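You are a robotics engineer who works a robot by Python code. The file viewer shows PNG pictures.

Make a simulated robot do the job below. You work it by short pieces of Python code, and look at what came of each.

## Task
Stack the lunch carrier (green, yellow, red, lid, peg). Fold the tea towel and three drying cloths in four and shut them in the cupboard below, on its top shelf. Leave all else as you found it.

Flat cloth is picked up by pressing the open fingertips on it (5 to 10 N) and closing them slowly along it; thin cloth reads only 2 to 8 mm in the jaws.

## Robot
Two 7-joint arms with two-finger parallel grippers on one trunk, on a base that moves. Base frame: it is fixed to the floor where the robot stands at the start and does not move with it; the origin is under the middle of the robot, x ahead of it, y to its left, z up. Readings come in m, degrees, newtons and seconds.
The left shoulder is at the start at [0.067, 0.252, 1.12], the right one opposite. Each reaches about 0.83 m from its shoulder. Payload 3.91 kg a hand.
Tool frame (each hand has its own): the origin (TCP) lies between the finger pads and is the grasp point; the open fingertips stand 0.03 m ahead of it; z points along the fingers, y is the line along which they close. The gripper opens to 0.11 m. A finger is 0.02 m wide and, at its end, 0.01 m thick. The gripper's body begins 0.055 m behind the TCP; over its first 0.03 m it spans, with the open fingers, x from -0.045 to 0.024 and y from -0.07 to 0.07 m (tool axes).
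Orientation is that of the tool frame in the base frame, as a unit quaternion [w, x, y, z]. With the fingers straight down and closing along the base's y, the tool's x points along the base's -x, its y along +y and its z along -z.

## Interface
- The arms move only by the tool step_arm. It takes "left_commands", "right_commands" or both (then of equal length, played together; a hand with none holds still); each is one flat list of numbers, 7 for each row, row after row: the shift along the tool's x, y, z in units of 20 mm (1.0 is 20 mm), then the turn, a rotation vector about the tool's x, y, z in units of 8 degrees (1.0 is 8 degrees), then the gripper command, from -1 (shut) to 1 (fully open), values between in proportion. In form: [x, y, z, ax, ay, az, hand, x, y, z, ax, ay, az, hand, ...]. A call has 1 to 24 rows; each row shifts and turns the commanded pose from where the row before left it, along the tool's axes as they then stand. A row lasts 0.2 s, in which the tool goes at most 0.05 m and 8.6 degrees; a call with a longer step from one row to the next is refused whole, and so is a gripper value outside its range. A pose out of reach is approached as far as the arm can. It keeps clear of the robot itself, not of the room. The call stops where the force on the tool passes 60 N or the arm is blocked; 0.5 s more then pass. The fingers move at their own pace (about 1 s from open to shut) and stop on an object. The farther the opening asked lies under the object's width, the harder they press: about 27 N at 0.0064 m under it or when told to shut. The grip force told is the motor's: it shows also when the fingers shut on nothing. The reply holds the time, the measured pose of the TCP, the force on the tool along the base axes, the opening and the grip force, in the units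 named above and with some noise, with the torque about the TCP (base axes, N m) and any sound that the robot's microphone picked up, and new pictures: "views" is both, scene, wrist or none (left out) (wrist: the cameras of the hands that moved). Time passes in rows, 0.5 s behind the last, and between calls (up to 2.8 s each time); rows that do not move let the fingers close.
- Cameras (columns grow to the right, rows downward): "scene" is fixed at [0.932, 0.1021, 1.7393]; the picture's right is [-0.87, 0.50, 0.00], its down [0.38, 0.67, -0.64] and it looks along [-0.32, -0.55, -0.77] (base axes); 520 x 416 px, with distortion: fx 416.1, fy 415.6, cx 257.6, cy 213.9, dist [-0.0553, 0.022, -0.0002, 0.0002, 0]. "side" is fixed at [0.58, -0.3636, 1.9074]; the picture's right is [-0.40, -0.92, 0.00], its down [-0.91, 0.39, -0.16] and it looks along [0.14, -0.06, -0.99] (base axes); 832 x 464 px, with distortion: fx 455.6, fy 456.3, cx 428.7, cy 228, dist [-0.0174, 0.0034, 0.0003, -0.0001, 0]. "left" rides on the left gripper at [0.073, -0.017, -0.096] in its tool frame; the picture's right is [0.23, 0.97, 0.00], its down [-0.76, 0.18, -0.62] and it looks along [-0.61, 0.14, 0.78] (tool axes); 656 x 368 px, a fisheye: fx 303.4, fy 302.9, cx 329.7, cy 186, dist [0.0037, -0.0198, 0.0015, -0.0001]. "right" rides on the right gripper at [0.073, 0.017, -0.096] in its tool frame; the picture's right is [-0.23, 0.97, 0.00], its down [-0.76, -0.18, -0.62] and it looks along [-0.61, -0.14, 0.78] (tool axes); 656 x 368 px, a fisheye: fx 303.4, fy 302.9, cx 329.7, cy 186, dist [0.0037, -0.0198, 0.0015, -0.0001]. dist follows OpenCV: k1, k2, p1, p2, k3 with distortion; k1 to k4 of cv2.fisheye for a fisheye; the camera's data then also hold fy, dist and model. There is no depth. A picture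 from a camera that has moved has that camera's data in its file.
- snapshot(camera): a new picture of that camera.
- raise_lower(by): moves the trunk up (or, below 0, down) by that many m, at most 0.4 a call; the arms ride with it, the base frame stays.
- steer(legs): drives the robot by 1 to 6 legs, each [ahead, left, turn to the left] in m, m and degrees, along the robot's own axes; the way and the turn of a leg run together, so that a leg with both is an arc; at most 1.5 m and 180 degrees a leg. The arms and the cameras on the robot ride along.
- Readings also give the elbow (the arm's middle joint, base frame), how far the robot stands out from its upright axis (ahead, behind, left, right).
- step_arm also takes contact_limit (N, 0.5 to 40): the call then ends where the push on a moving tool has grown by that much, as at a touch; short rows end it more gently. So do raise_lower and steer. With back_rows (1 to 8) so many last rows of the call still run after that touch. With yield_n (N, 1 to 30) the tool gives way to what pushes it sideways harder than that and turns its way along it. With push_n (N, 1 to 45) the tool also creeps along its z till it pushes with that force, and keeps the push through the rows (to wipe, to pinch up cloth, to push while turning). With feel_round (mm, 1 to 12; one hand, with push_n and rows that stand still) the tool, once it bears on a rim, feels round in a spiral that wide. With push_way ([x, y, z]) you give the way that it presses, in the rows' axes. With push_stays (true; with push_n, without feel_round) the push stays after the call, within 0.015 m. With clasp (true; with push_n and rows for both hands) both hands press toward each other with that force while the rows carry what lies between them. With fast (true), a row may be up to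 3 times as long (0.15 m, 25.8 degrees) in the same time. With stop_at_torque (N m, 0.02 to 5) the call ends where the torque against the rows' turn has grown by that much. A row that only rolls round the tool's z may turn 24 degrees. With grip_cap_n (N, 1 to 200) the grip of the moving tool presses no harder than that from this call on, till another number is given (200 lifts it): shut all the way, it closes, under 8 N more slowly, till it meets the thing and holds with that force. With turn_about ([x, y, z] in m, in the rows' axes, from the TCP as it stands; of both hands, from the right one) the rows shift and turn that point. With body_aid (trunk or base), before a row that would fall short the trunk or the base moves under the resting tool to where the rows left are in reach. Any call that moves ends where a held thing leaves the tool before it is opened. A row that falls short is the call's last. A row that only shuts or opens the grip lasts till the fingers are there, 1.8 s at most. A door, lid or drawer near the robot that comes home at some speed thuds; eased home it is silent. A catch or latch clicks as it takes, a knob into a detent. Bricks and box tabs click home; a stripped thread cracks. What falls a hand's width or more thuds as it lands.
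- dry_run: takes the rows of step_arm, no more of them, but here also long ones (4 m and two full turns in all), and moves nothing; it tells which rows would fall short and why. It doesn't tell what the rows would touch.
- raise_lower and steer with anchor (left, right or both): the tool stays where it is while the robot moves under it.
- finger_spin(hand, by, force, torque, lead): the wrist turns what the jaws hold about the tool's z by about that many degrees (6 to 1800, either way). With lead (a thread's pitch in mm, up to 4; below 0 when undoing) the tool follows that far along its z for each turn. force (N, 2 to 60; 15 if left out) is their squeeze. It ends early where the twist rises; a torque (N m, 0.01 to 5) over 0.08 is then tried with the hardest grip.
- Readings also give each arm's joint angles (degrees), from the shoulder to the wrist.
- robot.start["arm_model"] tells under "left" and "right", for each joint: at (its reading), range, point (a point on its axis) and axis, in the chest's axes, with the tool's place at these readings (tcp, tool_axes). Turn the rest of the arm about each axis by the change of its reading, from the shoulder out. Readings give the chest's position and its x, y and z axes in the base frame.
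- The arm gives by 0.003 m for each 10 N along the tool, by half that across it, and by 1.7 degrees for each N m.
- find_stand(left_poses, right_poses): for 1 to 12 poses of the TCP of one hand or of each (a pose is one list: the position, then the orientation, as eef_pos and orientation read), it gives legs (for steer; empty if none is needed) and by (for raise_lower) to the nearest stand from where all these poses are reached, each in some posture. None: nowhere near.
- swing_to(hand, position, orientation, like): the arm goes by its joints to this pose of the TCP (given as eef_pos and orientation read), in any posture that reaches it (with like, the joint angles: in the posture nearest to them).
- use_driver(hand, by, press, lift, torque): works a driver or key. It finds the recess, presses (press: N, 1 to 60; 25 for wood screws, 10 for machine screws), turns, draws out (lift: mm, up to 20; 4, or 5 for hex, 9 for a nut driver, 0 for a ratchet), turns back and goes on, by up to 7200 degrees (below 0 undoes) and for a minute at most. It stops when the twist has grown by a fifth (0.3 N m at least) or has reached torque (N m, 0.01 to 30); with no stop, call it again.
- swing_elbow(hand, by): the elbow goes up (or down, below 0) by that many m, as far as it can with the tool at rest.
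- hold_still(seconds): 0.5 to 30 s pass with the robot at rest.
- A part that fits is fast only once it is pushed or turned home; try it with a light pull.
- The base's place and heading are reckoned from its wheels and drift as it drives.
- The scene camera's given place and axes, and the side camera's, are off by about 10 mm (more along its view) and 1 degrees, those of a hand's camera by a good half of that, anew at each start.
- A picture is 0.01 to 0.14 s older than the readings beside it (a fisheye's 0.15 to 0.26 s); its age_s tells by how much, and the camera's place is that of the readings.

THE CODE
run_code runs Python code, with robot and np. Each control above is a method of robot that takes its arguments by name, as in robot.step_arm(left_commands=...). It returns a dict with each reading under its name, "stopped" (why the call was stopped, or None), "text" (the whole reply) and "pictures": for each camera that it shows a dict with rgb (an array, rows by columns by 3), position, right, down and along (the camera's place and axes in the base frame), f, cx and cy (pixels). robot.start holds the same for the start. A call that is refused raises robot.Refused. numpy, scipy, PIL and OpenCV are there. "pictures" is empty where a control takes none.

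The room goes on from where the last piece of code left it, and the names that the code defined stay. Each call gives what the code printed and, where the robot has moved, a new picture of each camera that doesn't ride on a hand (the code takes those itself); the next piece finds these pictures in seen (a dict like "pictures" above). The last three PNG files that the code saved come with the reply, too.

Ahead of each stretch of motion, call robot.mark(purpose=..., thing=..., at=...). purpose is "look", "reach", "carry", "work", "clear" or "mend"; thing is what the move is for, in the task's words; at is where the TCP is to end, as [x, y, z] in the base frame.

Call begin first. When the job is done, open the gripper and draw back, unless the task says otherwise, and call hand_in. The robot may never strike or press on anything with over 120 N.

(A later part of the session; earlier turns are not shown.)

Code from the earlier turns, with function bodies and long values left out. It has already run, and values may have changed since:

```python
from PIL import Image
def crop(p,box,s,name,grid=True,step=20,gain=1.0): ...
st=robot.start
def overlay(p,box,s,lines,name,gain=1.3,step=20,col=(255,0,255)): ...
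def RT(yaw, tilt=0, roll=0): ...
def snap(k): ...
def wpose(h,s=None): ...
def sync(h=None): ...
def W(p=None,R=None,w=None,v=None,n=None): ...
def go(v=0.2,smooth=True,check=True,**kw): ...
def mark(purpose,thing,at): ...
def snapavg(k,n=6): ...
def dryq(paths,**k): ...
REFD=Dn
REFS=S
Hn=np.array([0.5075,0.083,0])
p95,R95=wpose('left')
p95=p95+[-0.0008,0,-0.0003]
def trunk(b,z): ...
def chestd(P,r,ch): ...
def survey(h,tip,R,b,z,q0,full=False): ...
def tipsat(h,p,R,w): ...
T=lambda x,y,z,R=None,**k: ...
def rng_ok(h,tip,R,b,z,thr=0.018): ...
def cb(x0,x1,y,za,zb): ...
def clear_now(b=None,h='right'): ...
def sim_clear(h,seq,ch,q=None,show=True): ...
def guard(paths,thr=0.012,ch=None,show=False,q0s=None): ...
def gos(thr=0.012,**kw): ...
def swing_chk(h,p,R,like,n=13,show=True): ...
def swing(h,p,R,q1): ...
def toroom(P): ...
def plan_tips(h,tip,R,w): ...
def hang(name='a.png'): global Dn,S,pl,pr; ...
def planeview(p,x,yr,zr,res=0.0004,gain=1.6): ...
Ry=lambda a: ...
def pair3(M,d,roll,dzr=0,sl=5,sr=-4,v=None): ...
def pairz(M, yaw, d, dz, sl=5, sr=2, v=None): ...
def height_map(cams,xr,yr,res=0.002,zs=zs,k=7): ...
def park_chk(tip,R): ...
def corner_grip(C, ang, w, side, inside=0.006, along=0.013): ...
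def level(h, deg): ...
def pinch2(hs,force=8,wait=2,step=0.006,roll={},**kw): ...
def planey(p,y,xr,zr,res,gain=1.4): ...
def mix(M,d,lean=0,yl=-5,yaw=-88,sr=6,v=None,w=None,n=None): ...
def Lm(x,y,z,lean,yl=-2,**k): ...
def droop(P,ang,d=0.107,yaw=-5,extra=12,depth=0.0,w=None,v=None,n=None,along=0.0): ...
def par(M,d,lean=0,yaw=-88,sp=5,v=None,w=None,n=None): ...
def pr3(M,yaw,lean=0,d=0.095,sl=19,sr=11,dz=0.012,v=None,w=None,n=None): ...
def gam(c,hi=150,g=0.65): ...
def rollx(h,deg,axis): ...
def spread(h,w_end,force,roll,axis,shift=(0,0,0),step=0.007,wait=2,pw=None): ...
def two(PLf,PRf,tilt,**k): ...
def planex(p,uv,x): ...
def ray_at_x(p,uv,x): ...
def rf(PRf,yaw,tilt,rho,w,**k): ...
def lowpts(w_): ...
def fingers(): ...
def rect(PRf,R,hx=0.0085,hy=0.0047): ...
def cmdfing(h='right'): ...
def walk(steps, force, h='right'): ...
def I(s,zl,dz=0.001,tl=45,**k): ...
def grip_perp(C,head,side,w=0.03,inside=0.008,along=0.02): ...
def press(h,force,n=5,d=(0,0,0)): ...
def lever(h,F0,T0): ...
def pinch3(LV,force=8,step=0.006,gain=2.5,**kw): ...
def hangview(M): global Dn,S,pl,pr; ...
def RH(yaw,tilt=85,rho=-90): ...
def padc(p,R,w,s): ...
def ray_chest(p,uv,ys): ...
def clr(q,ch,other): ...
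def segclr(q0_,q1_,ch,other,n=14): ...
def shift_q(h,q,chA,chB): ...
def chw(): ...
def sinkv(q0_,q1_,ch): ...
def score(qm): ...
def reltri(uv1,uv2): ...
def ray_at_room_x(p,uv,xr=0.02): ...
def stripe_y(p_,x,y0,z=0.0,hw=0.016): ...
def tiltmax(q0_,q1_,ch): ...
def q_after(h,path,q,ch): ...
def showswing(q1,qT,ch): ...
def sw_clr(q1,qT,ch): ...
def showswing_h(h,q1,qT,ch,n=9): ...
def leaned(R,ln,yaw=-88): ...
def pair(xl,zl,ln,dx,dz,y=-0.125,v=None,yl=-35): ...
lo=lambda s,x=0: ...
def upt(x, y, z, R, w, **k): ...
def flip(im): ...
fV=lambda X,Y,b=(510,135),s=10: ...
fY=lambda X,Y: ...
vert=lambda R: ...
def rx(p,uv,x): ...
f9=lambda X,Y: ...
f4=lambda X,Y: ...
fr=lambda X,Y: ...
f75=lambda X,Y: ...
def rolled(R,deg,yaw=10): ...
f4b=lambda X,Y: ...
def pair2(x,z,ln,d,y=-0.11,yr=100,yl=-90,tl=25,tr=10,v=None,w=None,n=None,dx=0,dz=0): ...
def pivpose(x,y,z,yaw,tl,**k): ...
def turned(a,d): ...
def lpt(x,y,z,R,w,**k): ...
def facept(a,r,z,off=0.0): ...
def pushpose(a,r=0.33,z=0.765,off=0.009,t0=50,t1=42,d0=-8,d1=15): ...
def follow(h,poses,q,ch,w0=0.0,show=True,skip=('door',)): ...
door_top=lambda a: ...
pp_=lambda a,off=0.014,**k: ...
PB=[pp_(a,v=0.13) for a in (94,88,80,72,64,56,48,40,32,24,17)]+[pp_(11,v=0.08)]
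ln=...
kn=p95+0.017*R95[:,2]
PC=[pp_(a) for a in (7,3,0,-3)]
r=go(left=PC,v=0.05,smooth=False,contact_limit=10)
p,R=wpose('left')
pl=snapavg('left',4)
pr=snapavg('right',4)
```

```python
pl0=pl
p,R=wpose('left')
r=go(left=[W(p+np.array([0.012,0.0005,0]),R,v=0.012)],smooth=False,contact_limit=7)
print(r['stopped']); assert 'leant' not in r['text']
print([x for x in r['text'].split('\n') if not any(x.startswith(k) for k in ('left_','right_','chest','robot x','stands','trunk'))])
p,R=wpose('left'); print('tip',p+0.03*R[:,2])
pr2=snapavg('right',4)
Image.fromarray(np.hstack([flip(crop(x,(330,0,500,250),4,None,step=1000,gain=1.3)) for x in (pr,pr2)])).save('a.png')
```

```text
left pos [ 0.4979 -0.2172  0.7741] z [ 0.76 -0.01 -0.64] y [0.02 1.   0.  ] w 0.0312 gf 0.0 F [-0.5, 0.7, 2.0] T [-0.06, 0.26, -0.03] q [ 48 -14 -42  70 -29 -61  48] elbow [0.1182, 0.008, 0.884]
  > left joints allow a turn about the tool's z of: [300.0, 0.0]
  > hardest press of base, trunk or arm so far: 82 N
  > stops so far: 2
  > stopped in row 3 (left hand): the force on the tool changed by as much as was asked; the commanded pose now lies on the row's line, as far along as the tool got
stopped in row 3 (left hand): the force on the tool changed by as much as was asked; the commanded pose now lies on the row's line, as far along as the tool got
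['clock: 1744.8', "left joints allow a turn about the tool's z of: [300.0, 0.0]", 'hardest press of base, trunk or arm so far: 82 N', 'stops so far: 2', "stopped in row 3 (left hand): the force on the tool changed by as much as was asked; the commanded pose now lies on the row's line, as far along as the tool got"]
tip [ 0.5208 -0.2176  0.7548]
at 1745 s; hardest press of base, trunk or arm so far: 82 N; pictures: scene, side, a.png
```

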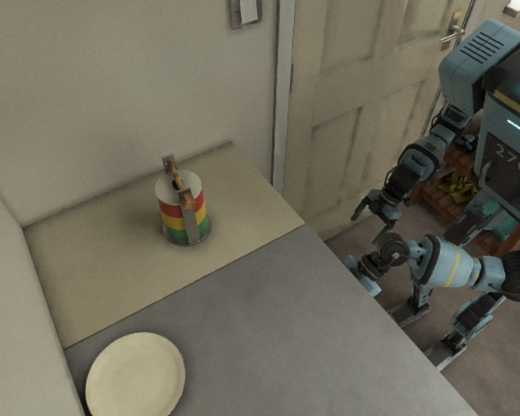

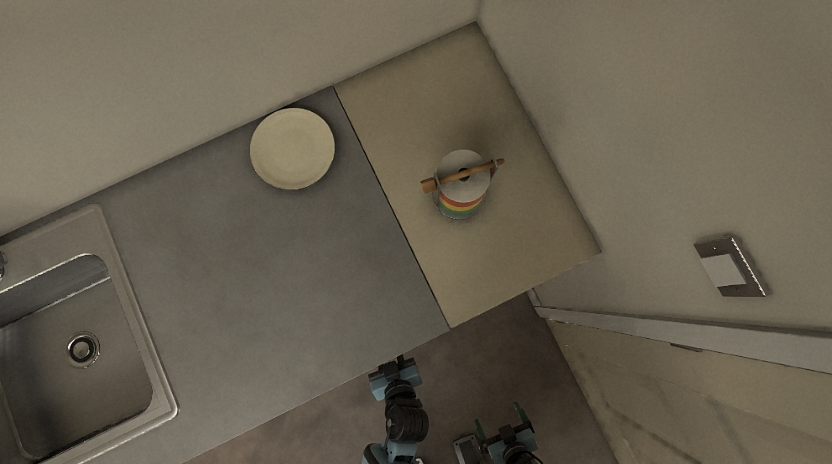

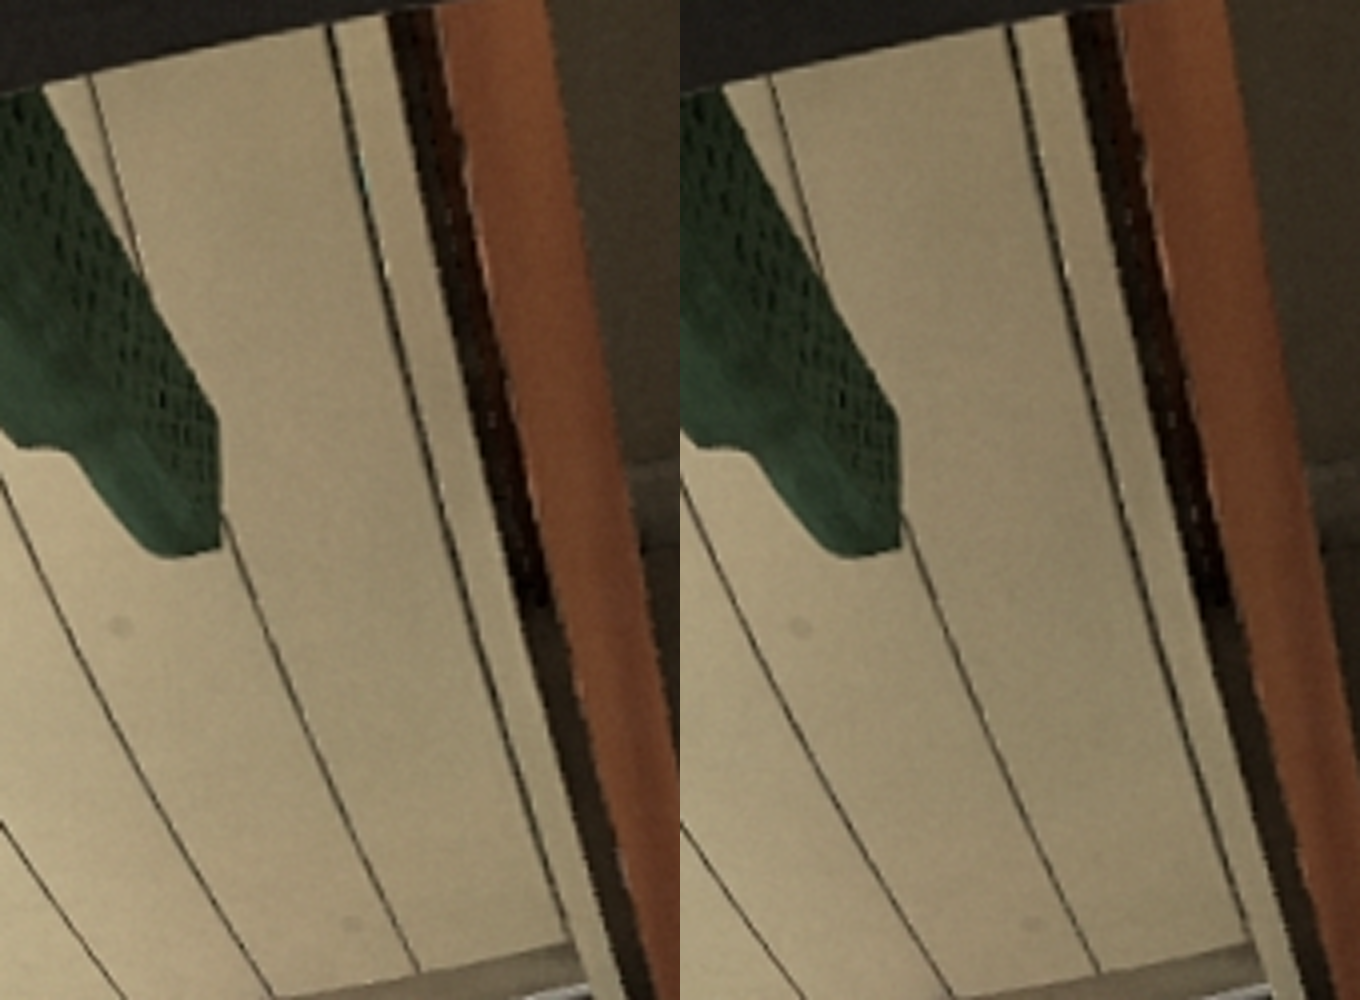

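```python
sync('left'); p,R=wpose('left')
PZ=[W(p+np.array([-0.06,0.01,0.01]),R,0.05),W(np.array([0.32,-0.07,0.80]),RT(-15,42),0.11)]
print(guard({'left':PZ},None,ch=chw(),show=True)); t_=dryq({'left':PZ}); print(t_); assert 'every row' in t_
mark('clear','cupboard door',PZ[-1]['p'])
r=go(left=PZ,v=0.2); assert 'leant' not in r['text']; print(r['stopped'])
pl=snapavg('left',4); S=snapavg('scene',6); Dn=snapavg('side',6)
Image.fromarray(flip(crop(pl,(0,0,656,300),2,None,step=1000,gain=1.1))).save('a.png')
Image.fromarray(np.hstack([np.hstack([crop(x,(135,145,235,255),4,None,step=1000,gain=1.4) for x in (REFS,S)]),np.hstack([crop(x,(410,125,520,235),4,None,step=1000,gain=1.4) for x in (REFD,Dn)])])).save('b.png')
Image.fromarray(np.vstack([robot.start['pictures']['side']['rgb'],Dn['rgb']])).save('c.png')
```

```text
left 0 [ 0.438 -0.207  0.784] min -0.021 door4 [ 39 -10 -45  87 -31 -68  46] elbow [0.07 0.01 0.86] err 0.000
   left 1 [ 0.32 -0.07  0.8 ] min -0.050 door6 [ 24  17 -39 126  -6 -77  28] elbow [-0.02  0.16  0.84] err 0.000
(np.float64(-0.049970041189927206), 'left1door6')
every row is in reach
left pos [ 0.3198 -0.0703  0.7994] z [ 0.65 -0.17 -0.74] y [ 0.25  0.97 -0.  ] w 0.11 gf 0.1 F [1.3, 0.1, 1.3] T [0.02, 0.25, -0.01] q [ 23  17 -39 126  -6 -77  28] elbow [-0.0219, 0.1789, 0.84]
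  > left joints allow a turn about the tool's z of: [300.0, -60.0]
  > hardest press of base, trunk or arm so far: 82 N
  > stops so far: 2
None
at 1747 s; hardest press of base, trunk or arm so far: 82 N; pictures: scene, side, a.png, b.png, c.png
```

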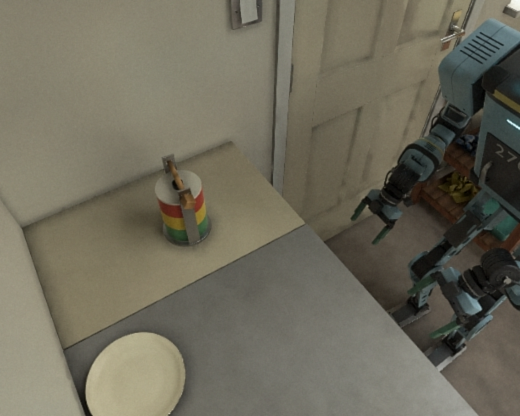

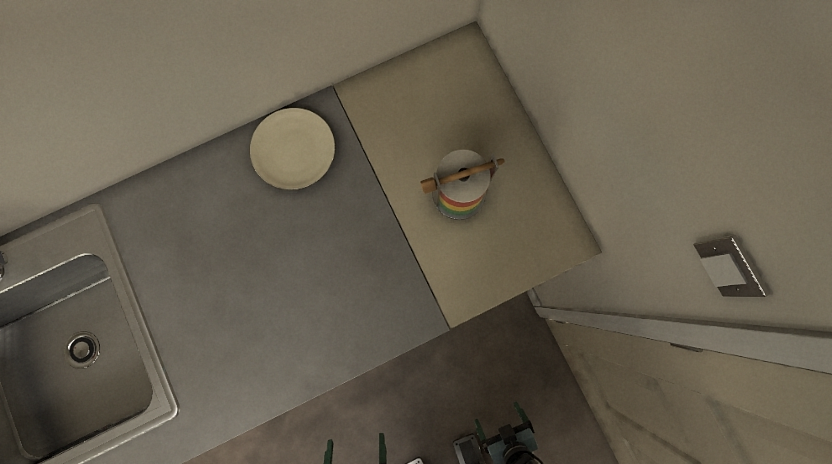

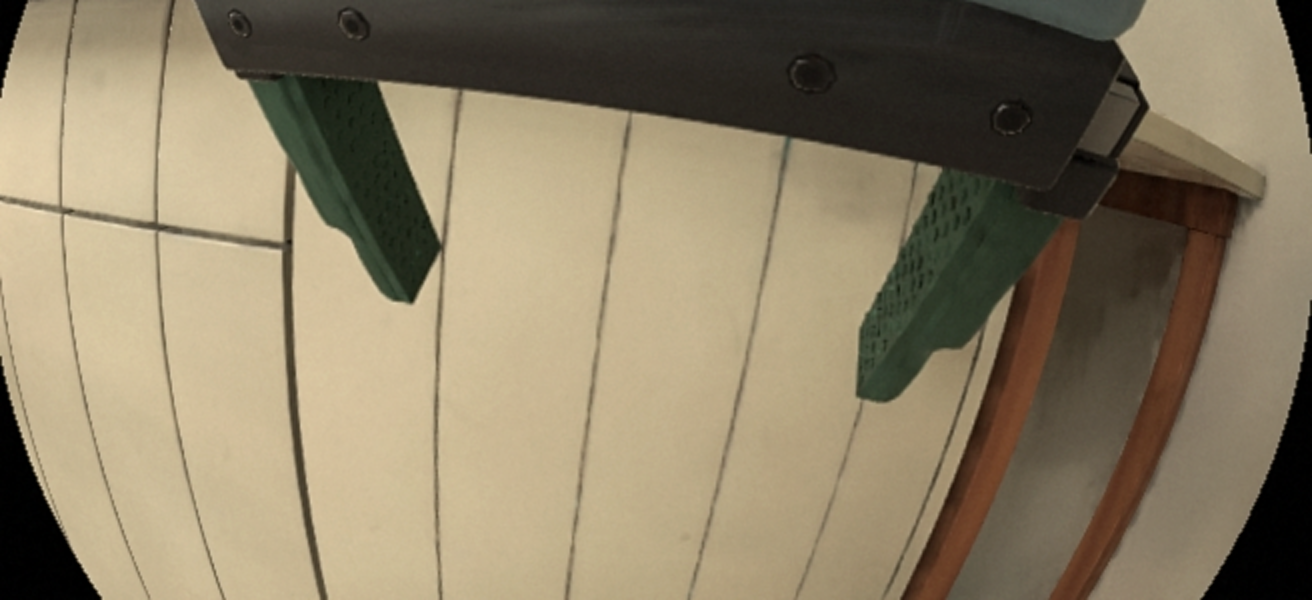

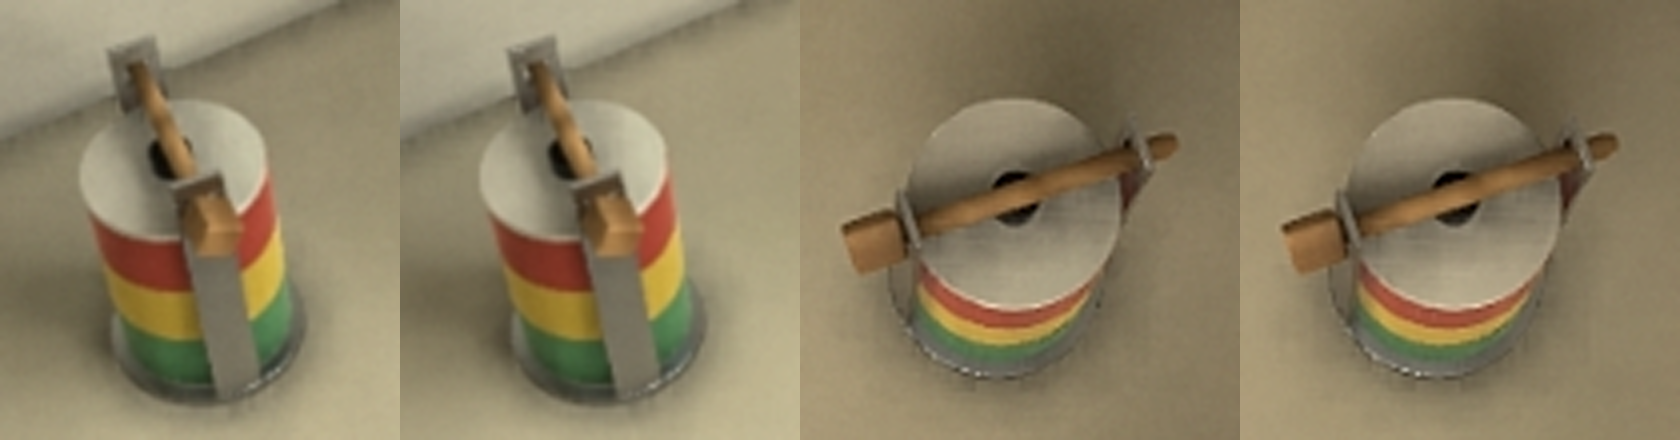

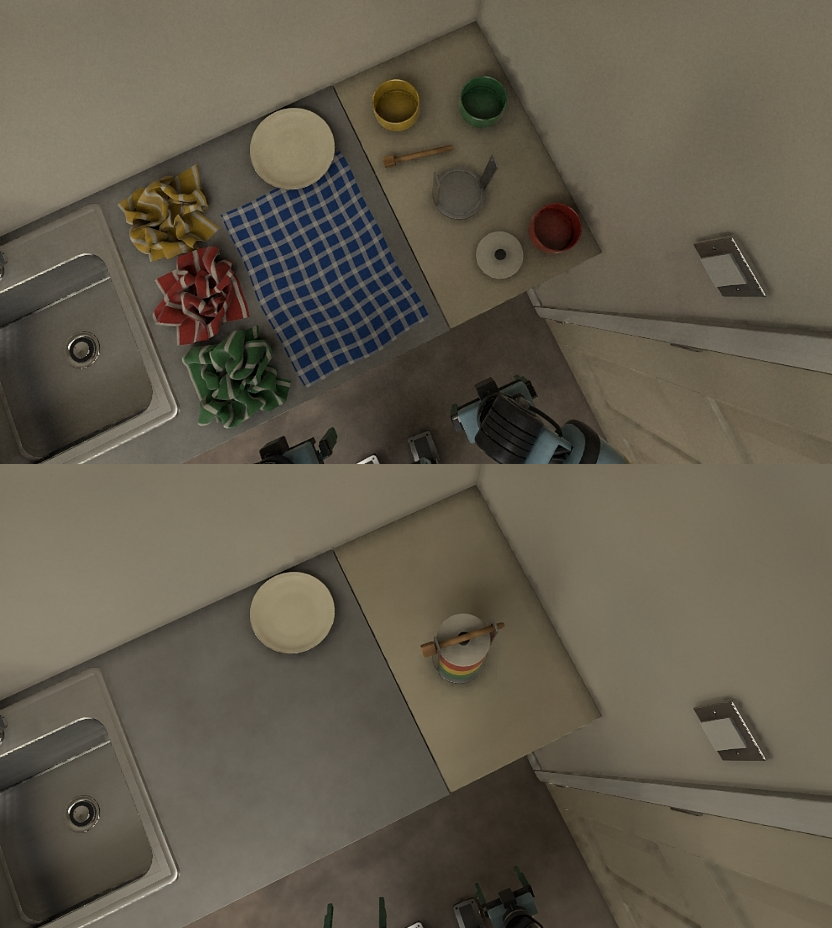

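Request:
hand_in()

```text
Handed in.
```

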